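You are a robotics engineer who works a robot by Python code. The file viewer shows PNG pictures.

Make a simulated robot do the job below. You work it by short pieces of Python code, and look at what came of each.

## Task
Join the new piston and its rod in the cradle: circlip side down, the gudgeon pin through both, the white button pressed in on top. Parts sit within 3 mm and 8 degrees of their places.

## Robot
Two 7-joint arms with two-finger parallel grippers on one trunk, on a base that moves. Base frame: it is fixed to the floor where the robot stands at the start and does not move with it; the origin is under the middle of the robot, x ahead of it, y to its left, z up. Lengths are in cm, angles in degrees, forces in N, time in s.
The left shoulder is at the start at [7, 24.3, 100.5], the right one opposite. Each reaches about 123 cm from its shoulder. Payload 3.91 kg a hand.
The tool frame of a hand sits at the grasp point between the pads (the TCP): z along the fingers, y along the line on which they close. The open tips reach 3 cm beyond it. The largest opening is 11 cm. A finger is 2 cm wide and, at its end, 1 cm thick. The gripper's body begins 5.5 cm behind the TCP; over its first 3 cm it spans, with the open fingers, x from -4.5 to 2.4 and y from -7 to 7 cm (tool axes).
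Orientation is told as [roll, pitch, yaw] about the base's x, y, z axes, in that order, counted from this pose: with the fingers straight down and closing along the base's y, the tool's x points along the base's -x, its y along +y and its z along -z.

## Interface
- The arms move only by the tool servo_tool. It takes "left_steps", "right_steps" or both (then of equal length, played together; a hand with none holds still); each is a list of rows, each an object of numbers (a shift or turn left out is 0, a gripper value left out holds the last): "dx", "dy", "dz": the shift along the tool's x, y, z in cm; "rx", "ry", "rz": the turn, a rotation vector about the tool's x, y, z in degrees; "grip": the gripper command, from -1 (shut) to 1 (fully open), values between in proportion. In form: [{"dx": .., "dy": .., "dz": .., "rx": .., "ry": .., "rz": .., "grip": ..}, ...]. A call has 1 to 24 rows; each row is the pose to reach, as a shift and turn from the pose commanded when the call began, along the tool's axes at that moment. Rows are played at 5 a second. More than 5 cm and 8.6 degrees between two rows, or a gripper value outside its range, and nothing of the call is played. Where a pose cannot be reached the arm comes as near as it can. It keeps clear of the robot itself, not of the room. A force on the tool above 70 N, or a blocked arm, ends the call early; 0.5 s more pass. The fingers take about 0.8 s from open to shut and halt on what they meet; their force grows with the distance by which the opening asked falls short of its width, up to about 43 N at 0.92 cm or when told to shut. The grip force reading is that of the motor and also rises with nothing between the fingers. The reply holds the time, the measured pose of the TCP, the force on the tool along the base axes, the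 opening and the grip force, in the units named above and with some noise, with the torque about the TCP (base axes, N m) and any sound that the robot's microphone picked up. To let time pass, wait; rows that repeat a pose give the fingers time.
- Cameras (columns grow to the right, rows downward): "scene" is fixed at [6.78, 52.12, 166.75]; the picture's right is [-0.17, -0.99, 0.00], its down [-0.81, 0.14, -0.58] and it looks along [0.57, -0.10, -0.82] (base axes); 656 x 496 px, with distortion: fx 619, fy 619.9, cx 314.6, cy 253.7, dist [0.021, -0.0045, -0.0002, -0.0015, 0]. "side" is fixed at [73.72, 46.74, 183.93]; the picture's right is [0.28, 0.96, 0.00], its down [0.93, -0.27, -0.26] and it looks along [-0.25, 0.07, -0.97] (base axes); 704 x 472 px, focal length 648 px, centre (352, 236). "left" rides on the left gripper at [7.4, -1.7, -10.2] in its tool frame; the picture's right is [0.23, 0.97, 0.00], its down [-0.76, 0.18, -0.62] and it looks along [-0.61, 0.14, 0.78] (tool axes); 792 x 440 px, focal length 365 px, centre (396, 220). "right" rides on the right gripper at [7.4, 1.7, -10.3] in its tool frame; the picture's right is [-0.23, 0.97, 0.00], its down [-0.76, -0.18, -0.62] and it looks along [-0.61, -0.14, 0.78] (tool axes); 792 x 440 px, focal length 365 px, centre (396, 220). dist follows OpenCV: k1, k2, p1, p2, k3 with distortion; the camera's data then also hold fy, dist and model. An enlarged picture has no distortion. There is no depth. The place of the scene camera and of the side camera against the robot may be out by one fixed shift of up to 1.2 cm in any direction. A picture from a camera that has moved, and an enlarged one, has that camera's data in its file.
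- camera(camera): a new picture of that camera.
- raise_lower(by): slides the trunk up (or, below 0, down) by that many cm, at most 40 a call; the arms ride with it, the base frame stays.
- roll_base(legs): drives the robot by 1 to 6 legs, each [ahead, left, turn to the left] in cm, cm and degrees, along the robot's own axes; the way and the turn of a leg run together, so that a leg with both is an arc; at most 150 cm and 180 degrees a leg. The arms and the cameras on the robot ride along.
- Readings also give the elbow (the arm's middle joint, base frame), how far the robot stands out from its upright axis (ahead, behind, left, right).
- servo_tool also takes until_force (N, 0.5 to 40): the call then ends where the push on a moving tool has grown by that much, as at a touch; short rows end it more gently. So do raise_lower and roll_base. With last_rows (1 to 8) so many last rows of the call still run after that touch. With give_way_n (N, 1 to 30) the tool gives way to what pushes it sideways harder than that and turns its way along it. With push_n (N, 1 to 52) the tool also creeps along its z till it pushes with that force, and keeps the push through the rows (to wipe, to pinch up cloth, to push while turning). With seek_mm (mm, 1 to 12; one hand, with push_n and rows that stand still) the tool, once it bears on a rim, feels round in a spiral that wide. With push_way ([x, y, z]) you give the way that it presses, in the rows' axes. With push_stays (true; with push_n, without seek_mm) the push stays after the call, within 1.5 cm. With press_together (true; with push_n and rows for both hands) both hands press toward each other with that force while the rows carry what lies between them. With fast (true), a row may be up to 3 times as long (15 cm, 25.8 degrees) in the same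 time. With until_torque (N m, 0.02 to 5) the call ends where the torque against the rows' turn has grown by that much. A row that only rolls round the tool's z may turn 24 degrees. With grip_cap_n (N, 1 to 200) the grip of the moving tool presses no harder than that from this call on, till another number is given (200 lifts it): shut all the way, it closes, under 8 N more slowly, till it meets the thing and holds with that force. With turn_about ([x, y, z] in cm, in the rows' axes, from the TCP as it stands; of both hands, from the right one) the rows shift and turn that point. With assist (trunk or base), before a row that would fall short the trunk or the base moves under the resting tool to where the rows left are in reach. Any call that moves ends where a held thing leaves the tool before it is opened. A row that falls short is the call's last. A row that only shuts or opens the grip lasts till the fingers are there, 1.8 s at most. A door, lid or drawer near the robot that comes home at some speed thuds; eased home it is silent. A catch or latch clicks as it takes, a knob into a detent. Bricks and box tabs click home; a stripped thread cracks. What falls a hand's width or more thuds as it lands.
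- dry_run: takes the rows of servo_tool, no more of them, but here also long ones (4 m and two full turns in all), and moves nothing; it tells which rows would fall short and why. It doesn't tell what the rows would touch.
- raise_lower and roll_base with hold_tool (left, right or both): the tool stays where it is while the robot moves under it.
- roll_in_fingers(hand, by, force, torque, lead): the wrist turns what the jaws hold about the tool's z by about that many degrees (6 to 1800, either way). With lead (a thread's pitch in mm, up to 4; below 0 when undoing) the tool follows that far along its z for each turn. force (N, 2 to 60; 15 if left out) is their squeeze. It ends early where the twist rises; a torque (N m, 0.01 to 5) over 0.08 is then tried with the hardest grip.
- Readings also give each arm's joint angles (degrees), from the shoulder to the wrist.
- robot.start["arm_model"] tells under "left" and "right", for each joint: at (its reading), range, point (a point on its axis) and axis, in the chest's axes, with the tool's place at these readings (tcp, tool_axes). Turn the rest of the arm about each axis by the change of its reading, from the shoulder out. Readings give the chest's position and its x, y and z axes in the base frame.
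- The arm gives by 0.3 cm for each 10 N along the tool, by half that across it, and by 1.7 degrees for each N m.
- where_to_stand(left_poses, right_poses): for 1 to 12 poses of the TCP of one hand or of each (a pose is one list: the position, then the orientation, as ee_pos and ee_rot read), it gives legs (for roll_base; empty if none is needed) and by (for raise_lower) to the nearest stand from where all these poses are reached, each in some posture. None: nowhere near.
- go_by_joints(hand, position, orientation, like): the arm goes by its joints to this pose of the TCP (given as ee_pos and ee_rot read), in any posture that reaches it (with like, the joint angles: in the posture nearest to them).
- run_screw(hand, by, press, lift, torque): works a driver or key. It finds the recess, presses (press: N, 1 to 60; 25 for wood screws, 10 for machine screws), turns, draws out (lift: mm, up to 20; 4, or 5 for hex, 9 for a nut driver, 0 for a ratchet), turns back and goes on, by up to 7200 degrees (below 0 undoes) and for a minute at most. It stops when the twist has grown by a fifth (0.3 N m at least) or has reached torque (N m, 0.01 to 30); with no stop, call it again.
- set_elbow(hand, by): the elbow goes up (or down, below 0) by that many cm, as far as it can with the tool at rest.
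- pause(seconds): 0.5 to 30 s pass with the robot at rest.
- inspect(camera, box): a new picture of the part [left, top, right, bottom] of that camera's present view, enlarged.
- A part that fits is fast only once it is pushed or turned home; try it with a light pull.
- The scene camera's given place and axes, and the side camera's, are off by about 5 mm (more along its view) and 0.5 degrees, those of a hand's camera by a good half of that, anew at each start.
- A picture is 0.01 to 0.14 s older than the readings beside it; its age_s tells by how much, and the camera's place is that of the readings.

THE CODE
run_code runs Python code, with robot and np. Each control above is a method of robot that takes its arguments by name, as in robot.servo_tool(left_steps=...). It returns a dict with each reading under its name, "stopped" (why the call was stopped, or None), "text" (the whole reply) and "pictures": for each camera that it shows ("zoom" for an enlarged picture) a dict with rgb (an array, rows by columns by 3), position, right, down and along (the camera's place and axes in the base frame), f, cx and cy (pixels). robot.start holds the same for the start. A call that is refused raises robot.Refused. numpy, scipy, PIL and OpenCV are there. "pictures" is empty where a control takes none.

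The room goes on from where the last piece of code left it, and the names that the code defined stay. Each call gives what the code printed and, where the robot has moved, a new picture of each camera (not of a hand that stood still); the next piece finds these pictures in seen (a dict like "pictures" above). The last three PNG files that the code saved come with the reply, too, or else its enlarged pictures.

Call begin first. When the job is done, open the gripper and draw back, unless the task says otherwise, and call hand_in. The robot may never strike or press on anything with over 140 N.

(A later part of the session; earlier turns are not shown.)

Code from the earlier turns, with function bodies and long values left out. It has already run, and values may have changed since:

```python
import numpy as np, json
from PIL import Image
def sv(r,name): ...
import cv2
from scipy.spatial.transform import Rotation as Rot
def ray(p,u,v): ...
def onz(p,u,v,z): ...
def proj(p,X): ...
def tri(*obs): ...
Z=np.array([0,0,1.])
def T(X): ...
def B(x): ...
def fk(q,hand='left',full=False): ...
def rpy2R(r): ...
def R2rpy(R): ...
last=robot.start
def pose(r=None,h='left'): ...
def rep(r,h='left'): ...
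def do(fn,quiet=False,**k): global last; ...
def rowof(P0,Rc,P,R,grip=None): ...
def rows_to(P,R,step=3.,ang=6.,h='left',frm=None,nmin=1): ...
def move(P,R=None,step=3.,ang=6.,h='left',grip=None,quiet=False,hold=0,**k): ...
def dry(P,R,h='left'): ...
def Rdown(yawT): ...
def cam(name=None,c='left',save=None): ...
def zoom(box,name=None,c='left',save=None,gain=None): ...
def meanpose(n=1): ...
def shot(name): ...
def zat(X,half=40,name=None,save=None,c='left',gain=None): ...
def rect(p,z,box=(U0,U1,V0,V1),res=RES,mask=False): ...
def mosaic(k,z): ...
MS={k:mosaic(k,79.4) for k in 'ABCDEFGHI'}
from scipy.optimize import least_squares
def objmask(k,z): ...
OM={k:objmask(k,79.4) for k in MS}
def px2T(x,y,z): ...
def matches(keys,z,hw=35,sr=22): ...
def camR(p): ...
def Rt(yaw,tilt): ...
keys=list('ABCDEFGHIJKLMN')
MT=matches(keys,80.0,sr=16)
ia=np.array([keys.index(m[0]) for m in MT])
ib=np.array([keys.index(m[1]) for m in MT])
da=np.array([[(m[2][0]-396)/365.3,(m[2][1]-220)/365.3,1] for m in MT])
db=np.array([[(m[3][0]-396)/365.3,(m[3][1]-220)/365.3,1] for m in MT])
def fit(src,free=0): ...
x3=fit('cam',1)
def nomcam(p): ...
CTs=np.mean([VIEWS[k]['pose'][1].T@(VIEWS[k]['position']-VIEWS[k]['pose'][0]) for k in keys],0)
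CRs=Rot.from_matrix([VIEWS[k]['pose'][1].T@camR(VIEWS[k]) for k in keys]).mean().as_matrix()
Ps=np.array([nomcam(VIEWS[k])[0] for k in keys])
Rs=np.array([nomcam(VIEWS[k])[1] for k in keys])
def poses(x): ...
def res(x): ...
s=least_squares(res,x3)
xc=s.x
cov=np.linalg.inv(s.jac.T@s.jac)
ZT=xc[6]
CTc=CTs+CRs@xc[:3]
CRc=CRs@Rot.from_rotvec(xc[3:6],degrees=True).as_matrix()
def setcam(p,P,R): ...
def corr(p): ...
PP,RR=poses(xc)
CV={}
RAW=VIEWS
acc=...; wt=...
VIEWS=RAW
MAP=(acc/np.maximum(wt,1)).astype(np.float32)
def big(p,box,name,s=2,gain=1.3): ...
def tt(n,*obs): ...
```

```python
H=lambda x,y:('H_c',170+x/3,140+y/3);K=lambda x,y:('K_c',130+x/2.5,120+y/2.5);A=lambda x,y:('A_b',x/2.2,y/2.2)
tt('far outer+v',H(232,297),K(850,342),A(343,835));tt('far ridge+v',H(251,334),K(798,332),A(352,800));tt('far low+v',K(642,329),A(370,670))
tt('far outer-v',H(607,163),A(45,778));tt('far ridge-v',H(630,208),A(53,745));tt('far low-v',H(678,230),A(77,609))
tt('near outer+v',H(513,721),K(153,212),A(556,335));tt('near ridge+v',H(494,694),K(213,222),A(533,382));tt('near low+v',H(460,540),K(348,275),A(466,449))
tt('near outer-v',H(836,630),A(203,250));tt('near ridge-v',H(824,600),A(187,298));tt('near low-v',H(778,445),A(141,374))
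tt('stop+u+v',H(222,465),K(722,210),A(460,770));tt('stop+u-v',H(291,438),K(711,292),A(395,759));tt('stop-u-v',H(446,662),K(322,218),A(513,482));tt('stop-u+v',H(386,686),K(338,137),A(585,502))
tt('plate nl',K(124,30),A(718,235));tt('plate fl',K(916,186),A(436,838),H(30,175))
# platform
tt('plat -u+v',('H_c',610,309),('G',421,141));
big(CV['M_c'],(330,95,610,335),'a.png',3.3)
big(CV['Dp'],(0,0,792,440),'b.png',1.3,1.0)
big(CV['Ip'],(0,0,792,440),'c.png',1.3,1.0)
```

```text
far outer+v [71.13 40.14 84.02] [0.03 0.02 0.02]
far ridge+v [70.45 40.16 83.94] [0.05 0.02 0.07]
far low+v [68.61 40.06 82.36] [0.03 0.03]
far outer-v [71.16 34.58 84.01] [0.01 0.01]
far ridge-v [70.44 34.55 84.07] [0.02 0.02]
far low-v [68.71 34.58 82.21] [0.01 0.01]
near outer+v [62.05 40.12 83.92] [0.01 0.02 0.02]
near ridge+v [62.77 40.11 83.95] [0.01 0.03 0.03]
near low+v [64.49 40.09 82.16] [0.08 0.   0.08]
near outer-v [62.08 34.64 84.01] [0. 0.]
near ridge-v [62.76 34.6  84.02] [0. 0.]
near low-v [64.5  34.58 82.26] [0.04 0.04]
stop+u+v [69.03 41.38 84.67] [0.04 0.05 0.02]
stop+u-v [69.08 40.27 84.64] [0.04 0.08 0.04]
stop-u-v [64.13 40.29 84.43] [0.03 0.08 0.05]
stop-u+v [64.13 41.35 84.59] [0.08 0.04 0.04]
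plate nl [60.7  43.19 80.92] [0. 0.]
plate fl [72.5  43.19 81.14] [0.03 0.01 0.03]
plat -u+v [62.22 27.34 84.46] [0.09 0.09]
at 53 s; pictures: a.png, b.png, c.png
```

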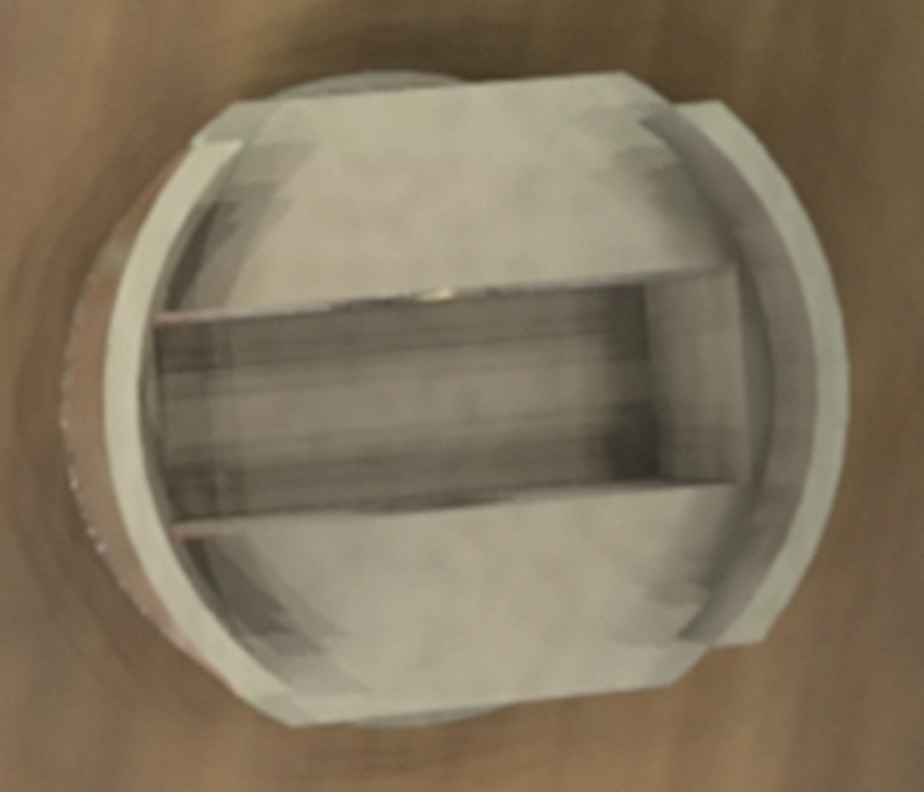

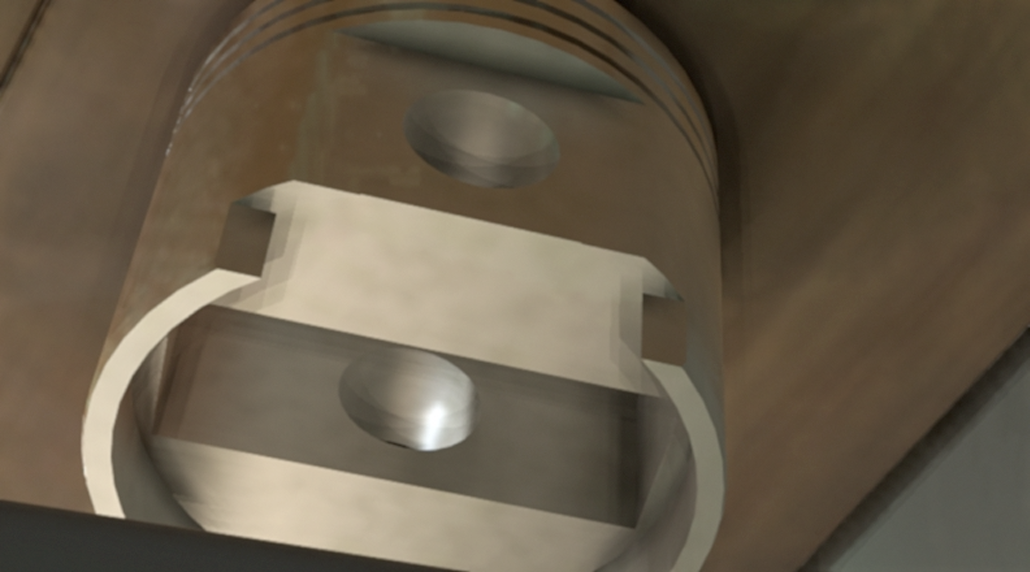

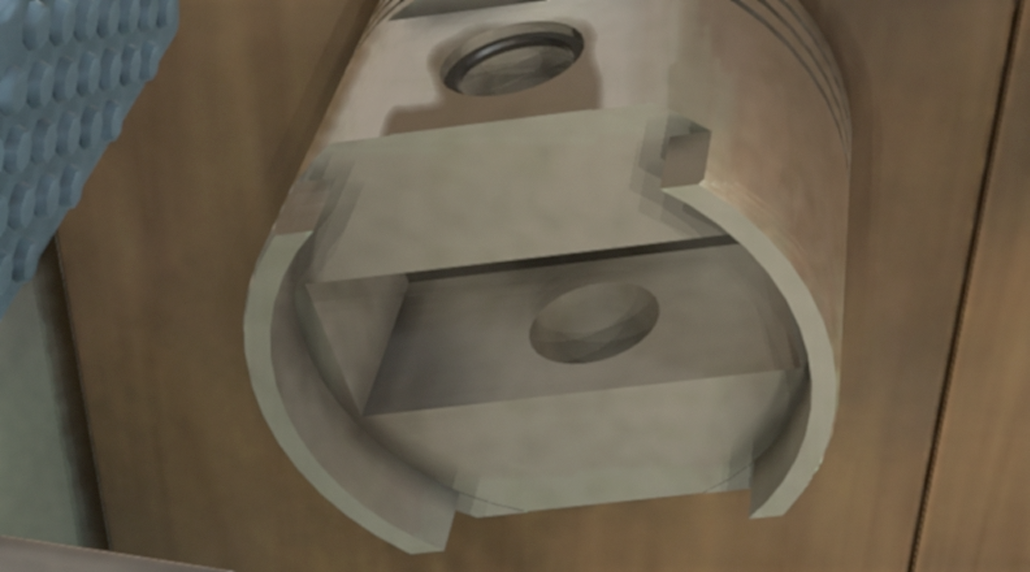

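```python
M=lambda x,y:('M_c',330+x/3.3,95+y/3.3);D=lambda x,y:('Dp',x/1.3,y/1.3);I=lambda x,y:('Ip',x/1.3,y/1.3)
f1=tt('flat+v-u',M(233,104),D(295,180));f2=tt('flat+v+u',M(623,72),D(643,258),I(478,517))
s1=tt('tip+v-u o',M(195,143),D(217,268),I(784,515));s2=tt('tip+v+u o',M(720,103),D(684,367),I(414,553))
s3=tt('tip-v+u o',M(763,640),I(274,236));s4=tt('tip-v-u o',M(290,725),I(702,183))
tt('tip+v-u i',M(241,141),D(262,276),I(751,518))
k1=tt('slot+v+u',M(736,264),I(366,415));k2=tt('slot-v+u',M(742,483),I(308,285),D(636,527))
tt('slot bottom',M(645,287),I(410,280))
pc=(s1+s2+s3+s4)/4;print('centre',pc,[np.linalg.norm(s-pc) for s in (s1,s2,s3,s4)])
e=(s2-s1)+(s3-s4);ang=np.degrees(np.arctan2(e[1],e[0]));print(ang,np.degrees(np.arctan2(*(f2-f1)[1::-1])))
pa=np.array([-np.sin(np.radians(ang)),np.cos(np.radians(ang)),0]);print('flat',(f1-pc)@pa,(f2-pc)@pa,'slot',(k1-pc)@pa,(k2-pc)@pa)
def onplane(p,u,v,X0,n):
    o,d=ray(p,u,v);o=T(o);d=T(d);return o+d*((X0-o)@n)/(d@n)
fl=((f1+f2)/2-pc)@pa
for x,y in [(482,139),(405,128),(559,150),(470,90),(497,188),(420,19),(340,32),(643,103)]: print(x,y,onplane(CV['Dp'],x/1.3,y/1.3,pc+pa*fl,pa)-pc+[0,0,pc[2]-ZT])
big(CV['L_c'],(140,40,640,280),'a.png',2.4)
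big(CV['B_b'],(0,0,500,440),'b.png',2)
big(CV['N_b'],(0,0,500,440),'c.png',2)
```

```text
flat+v-u [86.95 31.99 85.05] [0.02 0.02]
flat+v+u [90.83 33.11 85.08] [0.01 0.01 0.01]
tip+v-u o [86.51 31.36 86.24] [0.01 0.01 0.01]
tip+v+u o [91.54 32.79 86.23] [0.02 0.03 0.05]
tip-v+u o [93.05 27.64 86.24] [0.02 0.02]
tip-v-u o [88.17 25.98 86.62] [0.23 0.23]
tip+v-u i [86.96 31.49 86.22] [0.02 0.03 0.02]
slot+v+u [92.4  31.43 85.03] [0.04 0.04]
slot-v+u [93.01 29.24 85.02] [0.06 0.02 0.05]
slot bottom [92.41 31.36 81.94] [0.02 0.02]
centre [89.82 29.44 86.33] [np.float64(3.824349756201326), np.float64(3.768894559477332), np.float64(3.7003206790449332), np.float64(3.8463012778186663)]
17.326736144774774 16.0178141995596
flat 3.2883963772307134 3.19602740111869 slot 1.1250557577236058 -1.1478093636638695
482 139 [-0.91  3.11  3.41]
405 128 [-1.79  2.84  3.51]
559 150 [-0.02  3.39  3.3 ]
470 90 [-1.12  3.05  2.44]
497 188 [-0.68  3.18  4.31]
420 19 [-1.84  2.82  1.1 ]
340 32 [-2.73  2.54  1.78]
643 103 [0.96 3.69 1.92]
at 53 s; pictures: a.png, b.png, c.png
```

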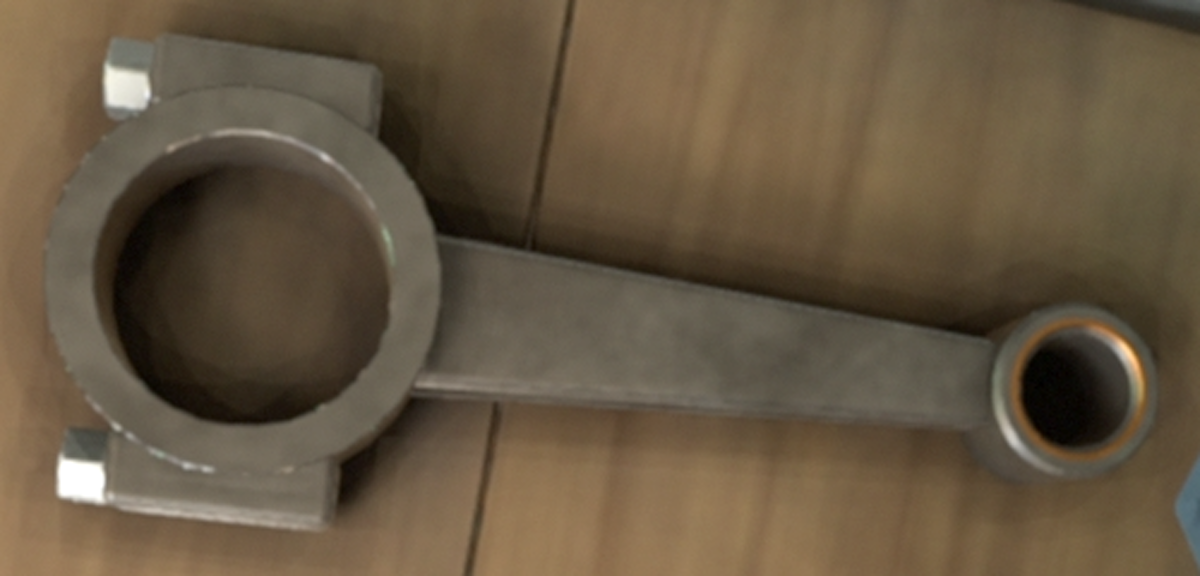

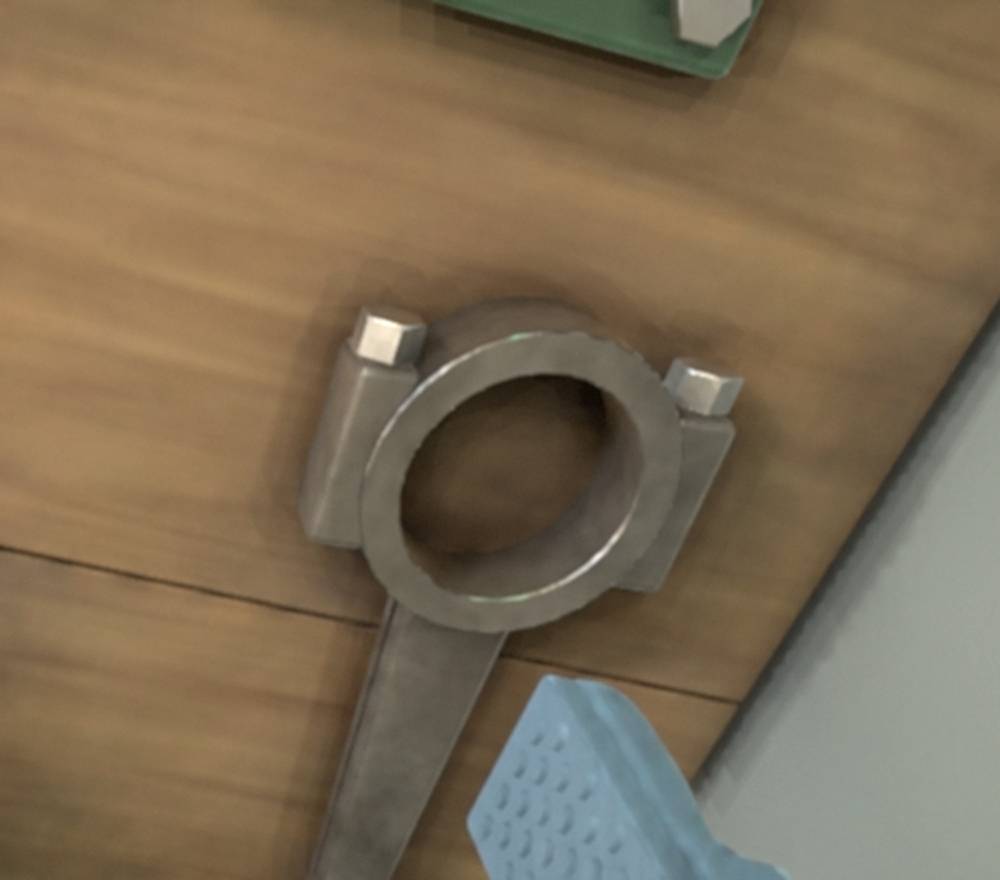

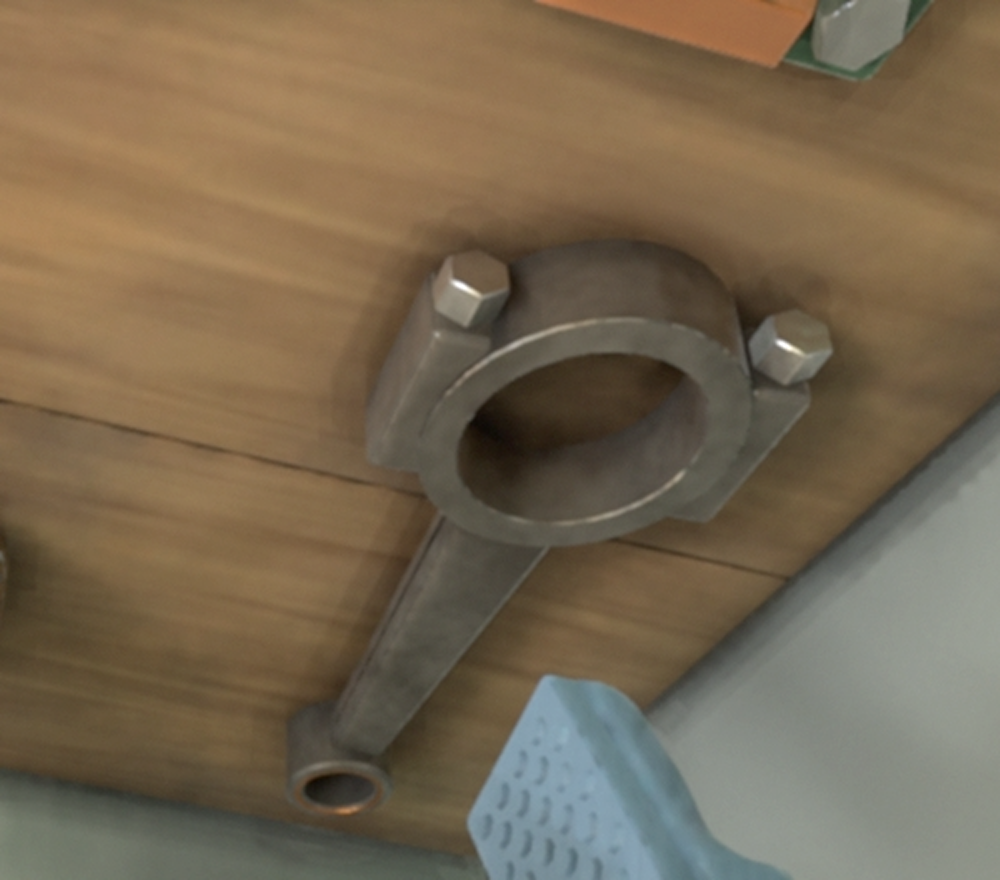

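```python
def fitcirc(obs,x0):
    def r(x):
        return [np.linalg.norm(T(onz(CV[k] if isinstance(k,str) else k,u,v,x[2]))[:2]-x[:2])-x[3] for k,u,v in obs]
    s=least_squares(r,x0);print(s.x,'rms',np.std(s.fun));return s.x
L=lambda x,y:('L_c',140+x/2.4,40+y/2.4);Bb=lambda x,y:('B_b',x/2,y/2);Nb=lambda x,y:('N_b',x/2,y/2)
bigc=fitcirc([L(243,86),L(45,270),L(441,280),L(250,471),L(105,135),L(385,145),Bb(362,500),Bb(681,465),Bb(490,632),Bb(550,333),Bb(420,380),Nb(421,450),Nb(750,410),Nb(560,545),Nb(610,318)],[80,43,82,3])
smc=fitcirc([L(1078,318),L(1145,388),L(1076,459),L(1010,388),Nb(300,790),Nb(380,788),Nb(340,766),Nb(340,815)],[93,44,82,1])
print(np.linalg.norm(smc[:2]-bigc[:2]),np.degrees(np.arctan2(*(smc-bigc)[1::-1])))
tt('shank root +v',L(440,237),Bb(507,632),Nb(548,547));tt('shank root -v',L(417,385),Bb(400,603),Nb(452,522));tt('shank tip +v',L(994,341),Nb(386,750))
tt('boss+v',L(378,67),Bb(657,590),Nb(709,520))
# pads in tool frame
p0=dict(position=CTc,right=CRc[:,0],down=CRc[:,1],along=CRc[:,2],f=365.3,cx=396,cy=220)
def toolpt(u,v,y):
    o,d=ray(p0,u,v);return o+d*(y-o[1])/d[1]
for u,v in [(114,62),(116,150),(0,338),(100,58)]: print(toolpt(198+u/2,80+v/2,-5.5))
for u,v in [(671,181),(631,252),(706,440),(790,400)]: print(toolpt(198+u/2,80+v/2,5.5))
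big(CV['I_b'],(0,0,792,440),'a.png',1.3)
big(CV['G_b'],(0,0,792,440),'b.png',1.3)
big(CV['A_a'],(0,0,792,440),'c.png',1.3)
```

```text
[79.61 42.6  82.1   2.97] rms 0.039228591199005895
[93.   43.54 82.15  1.17] rms 0.08003560290306475
13.419833690728247 4.026910443873668
shank root +v [82.44 43.72 82.1 ] [0.15 0.04 0.11]
shank root -v [82.44 41.46 81.96] [0.07 0.1  0.06]
shank tip +v [91.67 44.23 81.46] [0.06 0.06]
boss+v [80.97 46.31 81.9 ] [0.01 0.02 0.01]
[ 1.08 -5.5   2.66]
[-0.79 -5.5   2.73]
[-0.78 -5.5  -2.71]
[ 1.48 -5.5   1.88]
[1.04 5.5  2.67]
[-0.85  5.5   2.75]
[-0.97  5.5  -2.36]
[ 0.94  5.5  -3.16]
at 53 s; pictures: a.png, b.png, c.png
```

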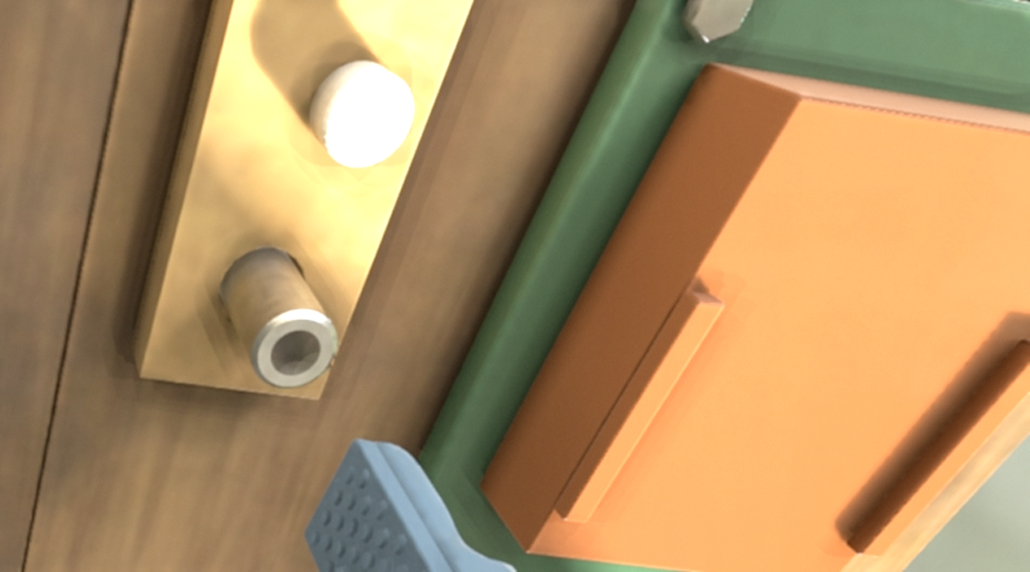

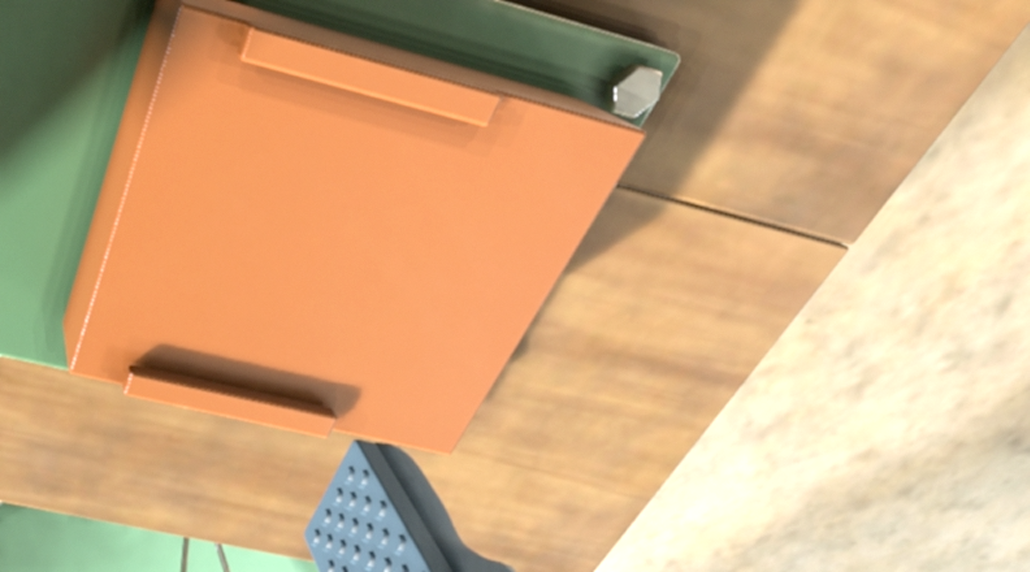

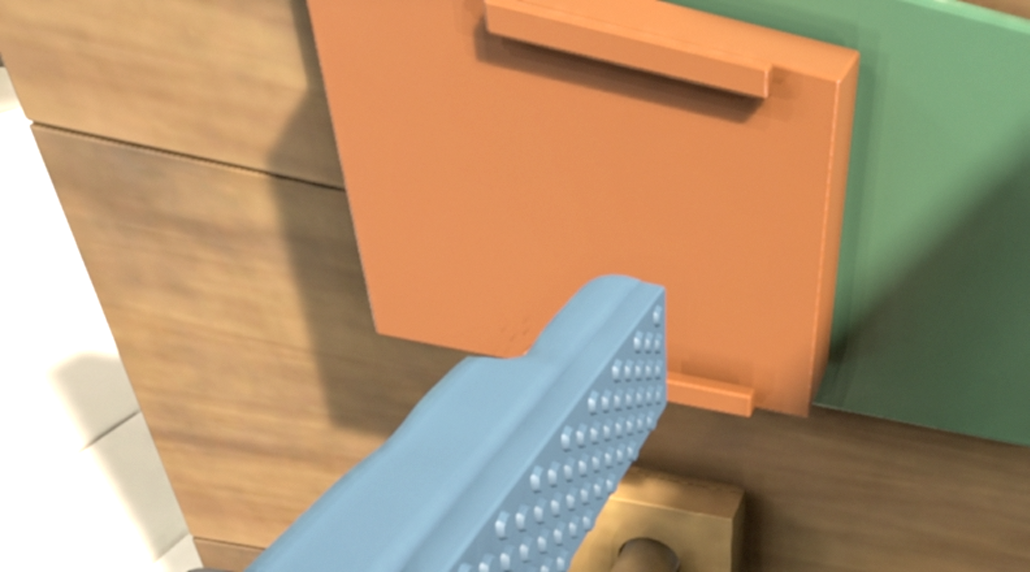

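```python
g=lambda k:(lambda x,y:(k,x/1.3,y/1.3))
Gb,Aa,Ib=g('G_b'),g('A_a'),g('I_b')
tt('+u+v',Gb(181,8),Aa(808,416),Ib(528,553));tt('+u-v',Gb(644,131),Aa(377,333),Ib(800,97));tt('-u+v',Gb(71,372),Aa(838,82))
tt('rail+u +v',Gb(243,62),Aa(752,397),Ib(587,522));tt('rail+u -v',Gb(487,126),Ib(724,303))
tt('rail-u +v',Gb(131,373),Aa(767,97));tt('rail-u -v',Gb(334,416),Aa(489,33))
tt('pin',Ib(295,350),('N',251,78),('A',236,240))
tt('button',Ib(366,115),('N',192,26))
PC=np.array([89.78,29.50,ZT]);PANG=105.8
pdir=np.array([np.cos(np.radians(PANG)),np.sin(np.radians(PANG)),0])
Rpick=Rt(PANG-180,-43)
print(T(Rpick.T))
GA=3.3;GD=2.3
Gp=PC+[0,0,GA]
Ppick=B(Gp)-Rpick[:,2]*GD
print(T(Ppick))
Rplace=Rt(-90,47);Pplace=B([66.6,40.2-GA,85.45])-Rplace[:,2]*GD;print(T(Pplace))
P0,Rc=pose()
print(robot.dry_run(left_steps=[rowof(P0,Rc,B([84,33,97]),Rt(-60,-10)),rowof(P0,Rc,Ppick-Rpick[:,2]*9,Rpick),rowof(P0,Rc,Ppick,Rpick),rowof(P0,Rc,Ppick+[0,0,10],Rpick),rowof(P0,Rc,B([75,33,97]),Rt(-85,10)),rowof(P0,Rc,Pplace+[0,0,8],Rplace),rowof(P0,Rc,Pplace,Rplace)])['text'])
```

```text
+u+v [70.98 27.26 84.56] [0.01 0.01 0.01]
+u-v [71.05 15.88 84.5 ] [0.06 0.05 0.01]
-u+v [62.19 27.22 84.57] [0.02 0.02]
rail+u +v [70.39 25.75 85.12] [0.04 0.04 0.02]
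rail+u -v [70.4  19.84 85.04] [0.01 0.01]
rail-u +v [62.74 25.76 85.04] [0.01 0.01]
rail-u -v [62.79 19.9  85.07] [0.06 0.06]
pin [79.48 21.96 85.45] [0.06 0.03 0.06]
button [78.77 17.68 82.84] [0.04 0.04]
[[-0.2   0.7  -0.68]
 [ 0.96  0.27  0.  ]
 [ 0.19 -0.66 -0.73]]
[89.35 31.01 85.06]
[66.6  35.22 87.02]
every row is in reach
at 53 s; pictures: scene, side
```

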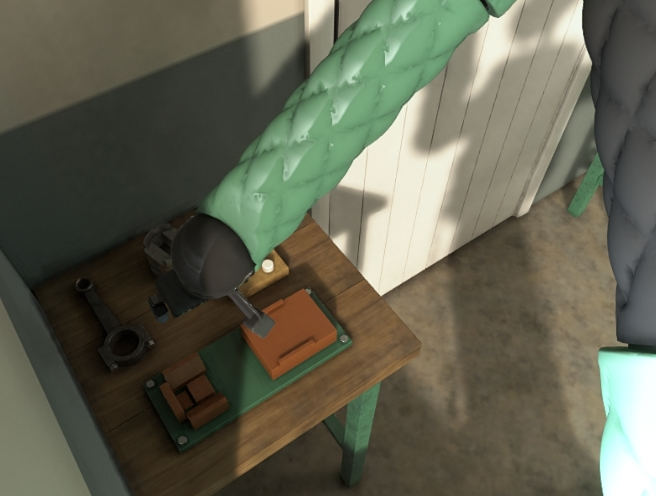

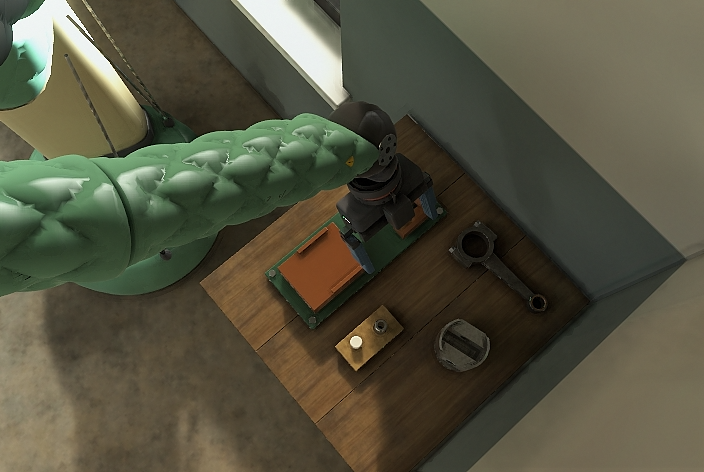

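```python
print('table edges',T(onz(CV['K_b'],40,162,ZT)),T(onz(CV['K_b'],370,244,ZT)),T(onz(CV['K_b'],655,309,ZT)),T(onz(CV['L_c'],712,70,ZT)),T(onz(CV['M_c'],686,5,ZT)))
# wall corner line seen from two places
def line_az(p,uv1,uv2):
    o,d1=ray(p,*uv1);o,d2=ray(p,*uv2);n=np.cross(d1,d2);return T(o),T(n)
obs=[line_az(CV['K_b'],(660,306),(790,272)),line_az(CV['D'],(655,14),(790,53)),line_az(CV['N'],(517,215),(523,295))]
for a,b in [(0,1),(0,2),(1,2)]:
    print(np.linalg.solve([obs[a][1][:2],obs[b][1][:2]],[obs[a][1]@(obs[a][0]-[0,0,88]),obs[b][1]@(obs[b][0]-[0,0,88])]))
move(B([82,30,98]),Rt(-50,-10),grip=0.8)
move(B([86,29,96]),Rt(-74,-25))
move(Ppick+[0,0,9],Rpick)
```

```text
table edges [69.19 50.73 80.08] [83.84 50.64 80.08] [98.29 50.82 80.08] [98.35 50.7  80.08] [98.32 40.09 80.08]
[98.8 51.1]
[98.78 51.09]
[98.79 51.09]
t 54.8 stop None P(T) [81.96 30.01 97.94] rot [-0.1, -10.1, -25.3] F(T) [-0.92 -0.57  0.3 ] M(T) [0.   0.   0.01] w 9.91 gf 0.0 
   q [117.4, -7.5, 120.5, 113.0, 82.5, 62.2, 56.7] elb(T) [ 59.37  -4.97 143.67] []
t 56.4 stop None P(T) [85.97 29.09 96.13] rot [0.4, -24.6, -49.2] F(T) [ 0.08  0.41 -0.2 ] M(T) [ 0.01  0.   -0.01] w 9.91 gf 0.1 
   q [119.4, 1.9, 126.2, 105.9, 83.0, 69.6, 32.7] elb(T) [ 62.43   3.13 144.81] []
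t 57.7 stop None P(T) [89.5  31.02 94.15] rot [-0.2, -43.0, -49.1] F(T) [-0.11 -0.94  1.  ] M(T) [-0.02  0.01 -0.01] w 9.91 gf 0.1 
   q [119.6, 13.9, 131.6, 98.6, 86.3, 78.5, 28.8] elb(T) [ 65.02  13.84 143.9 ] []
at 58 s; pictures: scene, left, side
```

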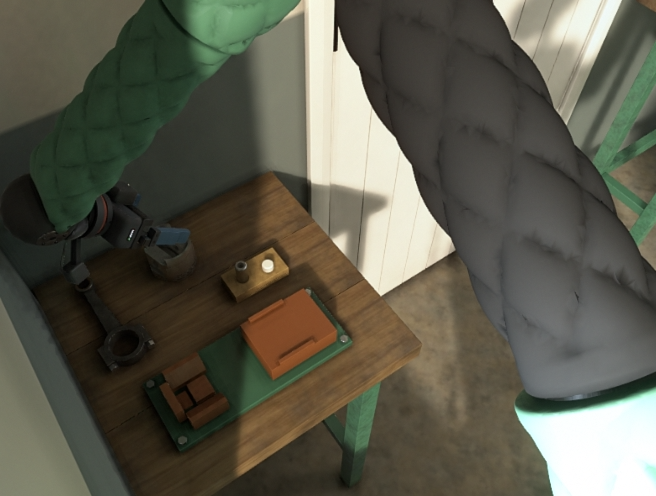

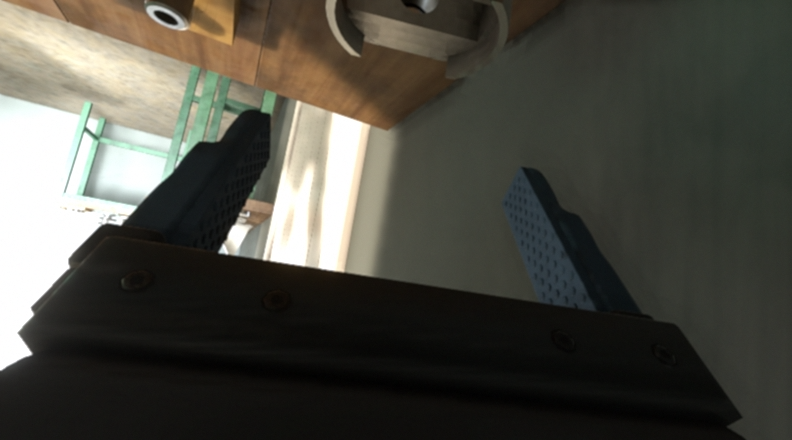

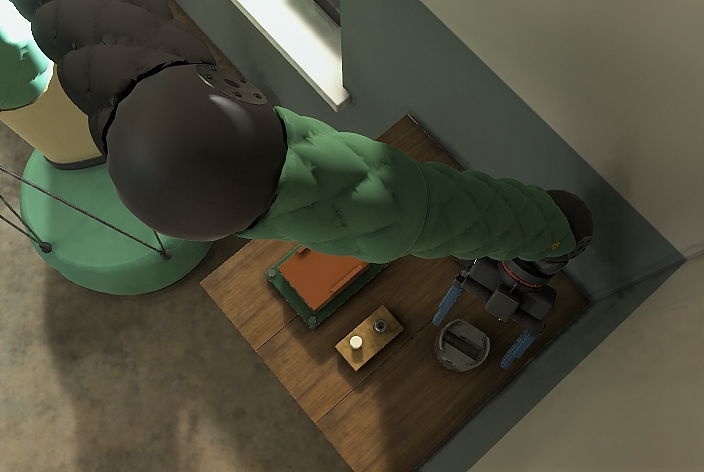

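```python
move(Ppick+[0,0,4],Rpick,step=1.5,until_force=6)
if not last['stopped']: move(Ppick,Rpick,step=1,until_force=6)
def overlay(p,lines,name=None,s=1,gain=1.0,col=(0,255,0)):
    im=(255*np.clip(p['rgb']/255.*gain,0,1)**0.8).astype(np.uint8)
    if s!=1: im=cv2.resize(im,None,fx=s,fy=s,interpolation=cv2.INTER_CUBIC)
    im=np.ascontiguousarray(im)
    for l in lines:
        px=proj(p,l)*s-0.5
        for q in px:
            if abs(q).max()<5000: cv2.circle(im,(int(q[0]*16),int(q[1]*16)),10,col,-1,cv2.LINE_AA,4)
    if name:Image.fromarray(im).save(name)
    return im
def circ(c,e1,e2,r,n=36,a0=0,a1=360):
    t=np.radians(np.linspace(a0,a1,n))[:,None];return c+r*(np.cos(t)*e1+np.sin(t)*e2)
def seg(a,b,n=12): return np.linspace(a,b,n)
def piston_lines(O,a,p):
    s=np.cross(p,a);L=[circ(O,s,p,3.76,60),circ(O+a*3.38+p*3.2,s,a,.925),circ(O+a*3.38-p*3.0,s,a,.925),circ(O+a*6.16,s,p,3.76,16,-45,45),circ(O+a*6.16,s,p,3.76,16,135,225),circ(O+a*1.85,s,p,3.76,16,58,122)]
    L+=[seg(O+a*4.97+p*3.2-s*2,O+a*4.97+p*3.2+s*2),seg(O+a*1.85+p*3.2-s*2,O+a*1.85+p*3.2+s*2)]
    return L
meanpose();p=corr(zoom([220,60,580,260]))
overlay(p,piston_lines(B(PC),Z,B(pdir)),'a.png',1.3,1.5);
```

```text
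t 60.4 stop None P(T) [89.17 30.98 88.81] rot [-0.1, -43.3, -49.2] F(T) [-1.19  0.77  0.1 ] M(T) [-0.   -0.05 -0.02] w 9.91 gf 0.2 
   q [113.8, 14.2, 132.6, 97.2, 90.9, 79.6, 26.1] elb(T) [ 66.99  13.04 139.15] []
t 62.1 stop stopped in row 3 (left hand): the force on the tool changed by as much as was asked; the commanded pose now lies on the row's line, as far along as the tool got P(T) [89.33 30.99 86.82] rot [0.1, -42.9, -49.6] F(T) [0.49 0.1  0.6 ] M(T) [-0.03  0.05 -0.01] w 9.9 gf 0.1 
   q [111.8, 14.6, 133.5, 96.1, 91.8, 79.1, 25.3] elb(T) [ 67.84  13.31 137.66] []
at 63 s; pictures: scene, left, side, a.png
```

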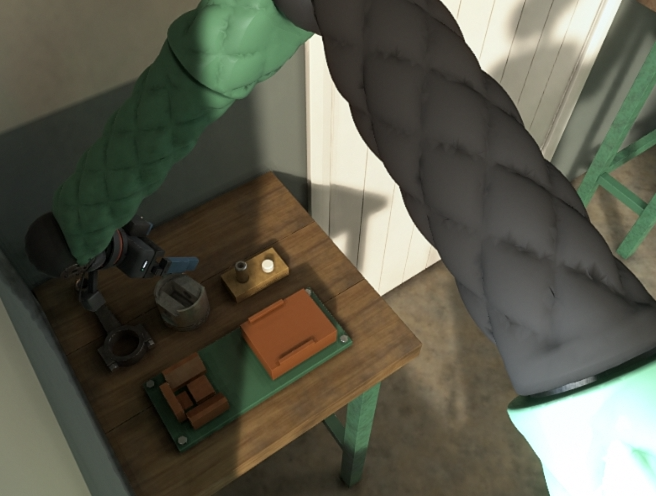

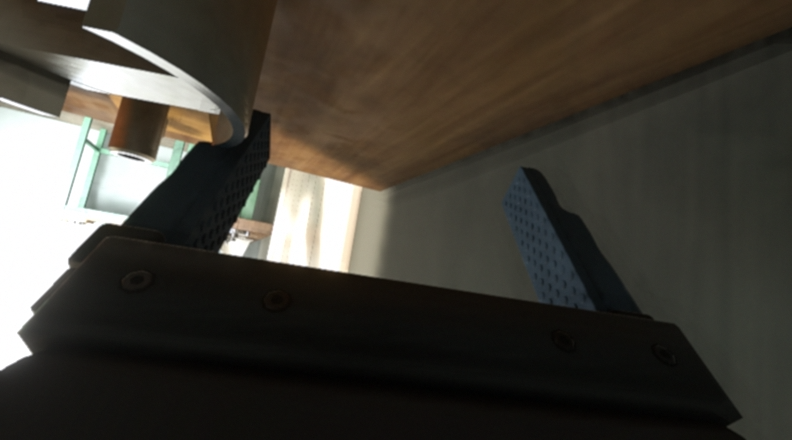

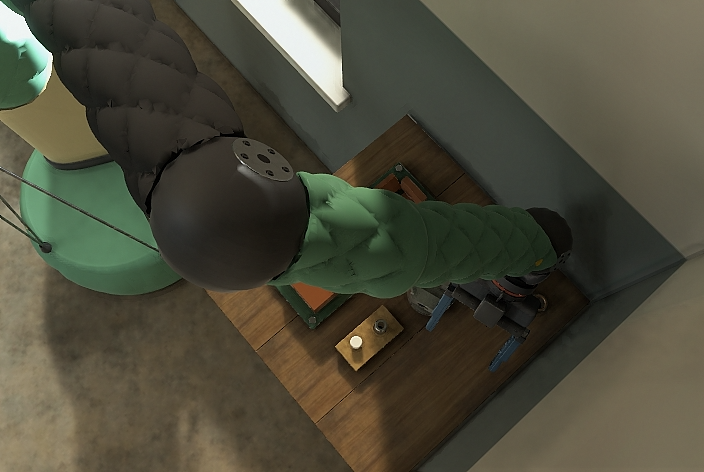

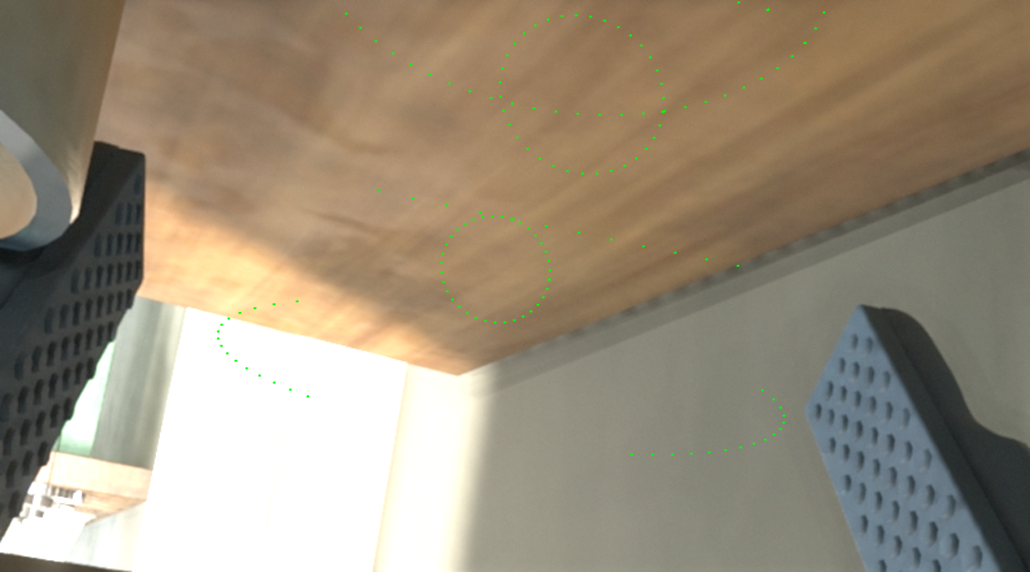

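```python
print(last['text'])
P,R=pose();move(P+[0,0,9],R,step=1.5)
move(B([83,34,97]),Rt(-80,0))
shot('O')
Image.fromarray(VIEWS['O_c']['rgb']).save('a.png')
```

```text
clock: 62.6
left_ee_pos: [68.08, 65.57, 86.83]
left_ee_rot: [0.2, -42.9, -49.8]
left_ft_force: [0.3, 0.2, 0.2]
left_mean force: [-0.02, -0.4, 0.64]
left_moment: [-0.02, -0.02, 0.02]
left_gripper_width: 9.91
left_grip_force: 0.1
left_joint angles: [111.8, 14.6, 133.5, 96.2, 91.9, 79.1, 25.0]
left_elbow: [56.0, 40.54, 137.66]
right_ee_pos: [72.51, 1.32, 128.59]
right_ee_rot: [-0.1, 0.1, -0.1]
right_ft_force: [0.3, 0.4, 0.1]
right_mean force: [-0.14, 0.43, 0.28]
right_moment: [-0.01, 0.03, -0.03]
right_gripper_width: 11.0
right_grip_force: 0.0
right_joint angles: [94.4, 22.7, -65.2, 97.8, -82.2, 115.5, -102.3]
right_elbow: [57.91, -42.12, 126.14]
trunk travel left (down, up): [-65.1, 28.9]
robot x, y, heading: [0.14, 0.09, 0.2]
stands out: [77.9, 27.0, 82.2, 50.7]
chest position: [1.41, 0.16, 120.69]
chest axes: [[0.9999, 0.0, -0.0107], [0.0, 1.0, -0.0023], [0.0107, 0.0023, 0.9999]]
t 64.1 stop None P(T) [89.12 31.03 95.78] rot [0.3, -42.9, -49.9] F(T) [-0.1   0.27  0.2 ] M(T) [-0.01 -0.04 -0.03] w 9.91 gf 0.1 
   q [118.3, 11.5, 128.6, 99.1, 88.1, 82.1, 28.6] elb(T) [ 64.97  11.47 143.56] []
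t 66.2 stop None P(T) [83.42 33.82 97.11] rot [-0.3, -0.1, -55.3] F(T) [ 1.68 -0.66 -0.2 ] M(T) [ 0.02  0.   -0.01] w 9.91 gf 0.1 
   q [110.3, -7.8, 114.9, 107.6, 76.3, 64.2, 32.4] elb(T) [ 61.41  -6.26 137.71] []
at 67 s; pictures: scene, left, side, a.png
```

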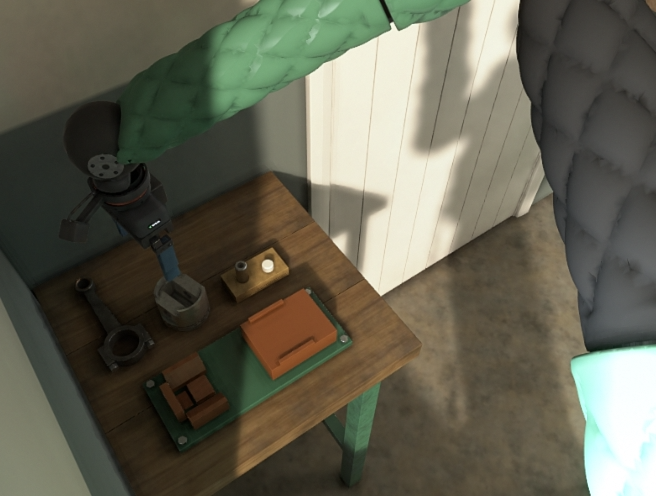

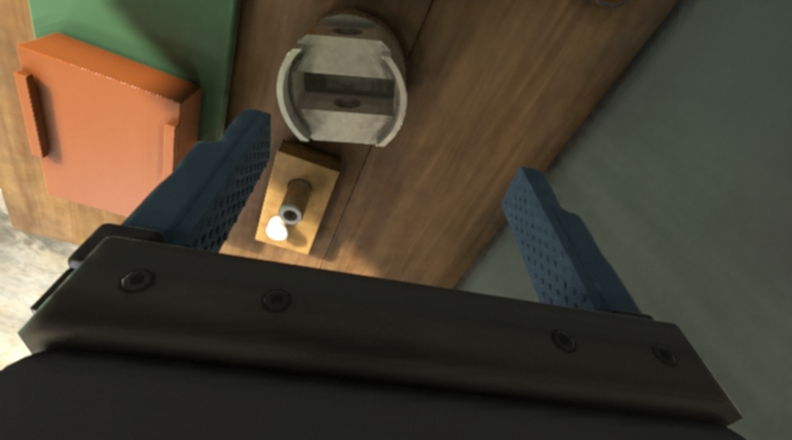

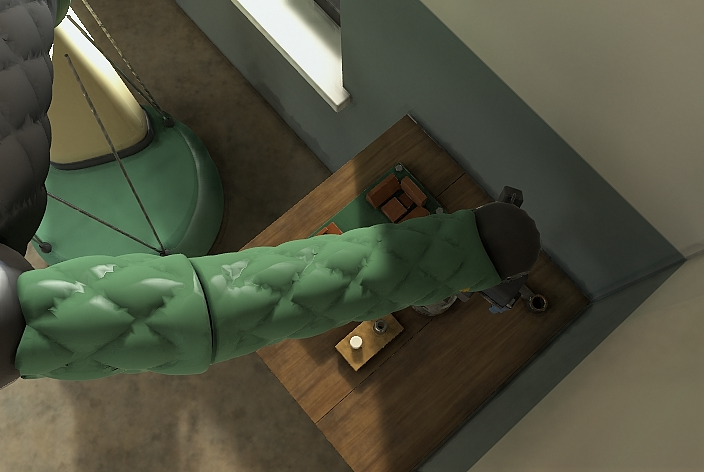

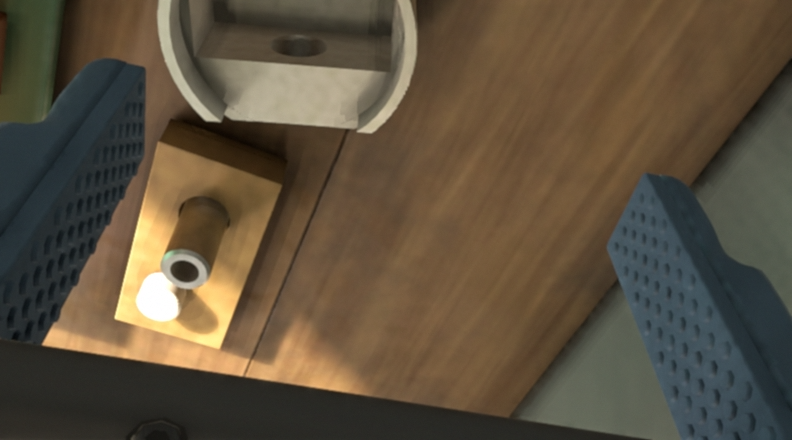

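```python
pO=corr(zoom([225,0,477,160],'Op'))
sk=[(370,132),(219,121)]
pc_=corr(VIEWS['O_c'])
a=T(onz(pc_,372,132,86.24));b=T(onz(pc_,209,120,86.24));print(a,b)
e=(a-b);ang=np.degrees(np.arctan2(e[1],e[0]));print(ang,np.linalg.norm(e))
PANG=ang+90;pdir=np.array([np.cos(np.radians(PANG)),np.sin(np.radians(PANG)),0])
PC=(a+b)/2+pdir*2.68;PC[2]=ZT;print(PC)
overlay(pO,piston_lines(B(PC),Z,B(pdir)),'a.png',1.4,1.4);
print(T(onz(pc_,185,269,85.45)))
```

```text
[83.79 30.48 86.24] [78.92 28.87 86.24]
18.36802759252133 5.127392602275059
[80.51 32.22 80.08]
[79.52 22.02 85.45]
at 67 s; pictures: a.png
```

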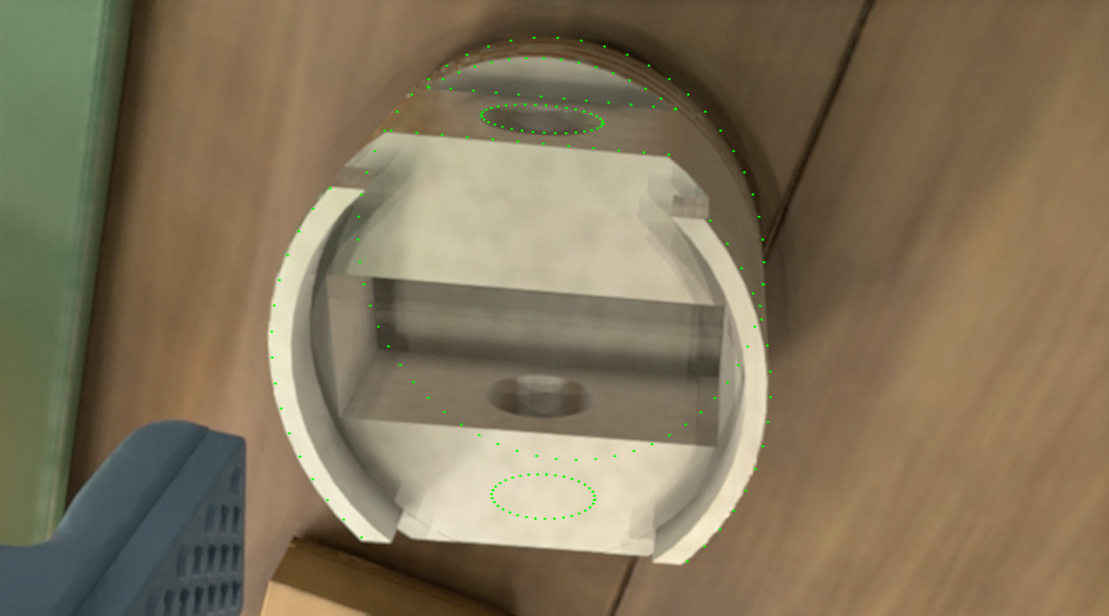

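```python
PC=np.array([80.50,32.22,ZT])
TP=36.;GA=3.3;GD=2.55
Rpick=Rt(PANG-180,-TP);Ppick=B(PC+[0,0,GA])-Rpick[:,2]*GD;print(T(Ppick),T(Ppick-19*Rpick[:,2]))
Rplace=Rt(-90,90-TP);Pplace=B([66.6,40.2-GA,85.45])-Rplace[:,2]*GD;print(T(Pplace))
P0,Rc=pose()
print(robot.dry_run(left_steps=[rowof(P0,Rc,Ppick+[0,0,8],Rpick),rowof(P0,Rc,Ppick,Rpick),rowof(P0,Rc,Ppick+[0,0,10],Rpick),rowof(P0,Rc,B([75,33,97]),Rt(-85,10)),rowof(P0,Rc,Pplace+[0,0,8],Rplace),rowof(P0,Rc,Pplace,Rplace)])['text'])
move(Ppick+[0,0,8],Rpick)
move(Ppick+[0,0,4.6],Rpick,step=1.2,until_force=4)
meanpose();p=corr(zoom([170,0,620,250]))
overlay(p,piston_lines(B(PC),Z,B(pdir)),'a.png',1.3,1.5);
```

```text
[80.03 33.64 85.44] [ 76.51  44.24 100.81]
[66.6  34.84 86.95]
every row is in reach
t 68.5 stop None P(T) [80.02 33.77 93.31] rot [0.0, -36.2, -47.0] F(T) [-0.62 -0.15  0.1 ] M(T) [-0.01 -0.   -0.03] w 9.91 gf 0.1 
   q [118.8, 9.7, 126.0, 111.0, 88.6, 77.5, 20.7] elb(T) [ 64.29  10.21 144.34] []
t 70.3 stop None P(T) [80.   33.66 90.06] rot [0.4, -35.8, -46.6] F(T) [-0.38  0.61  0.4 ] M(T) [0.   0.   0.03] w 9.91 gf 0.1 
   q [116.3, 10.8, 128.0, 110.4, 91.3, 76.1, 19.1] elb(T) [ 65.84  10.91 142.05] []
at 71 s; pictures: scene, left, side, a.png
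```

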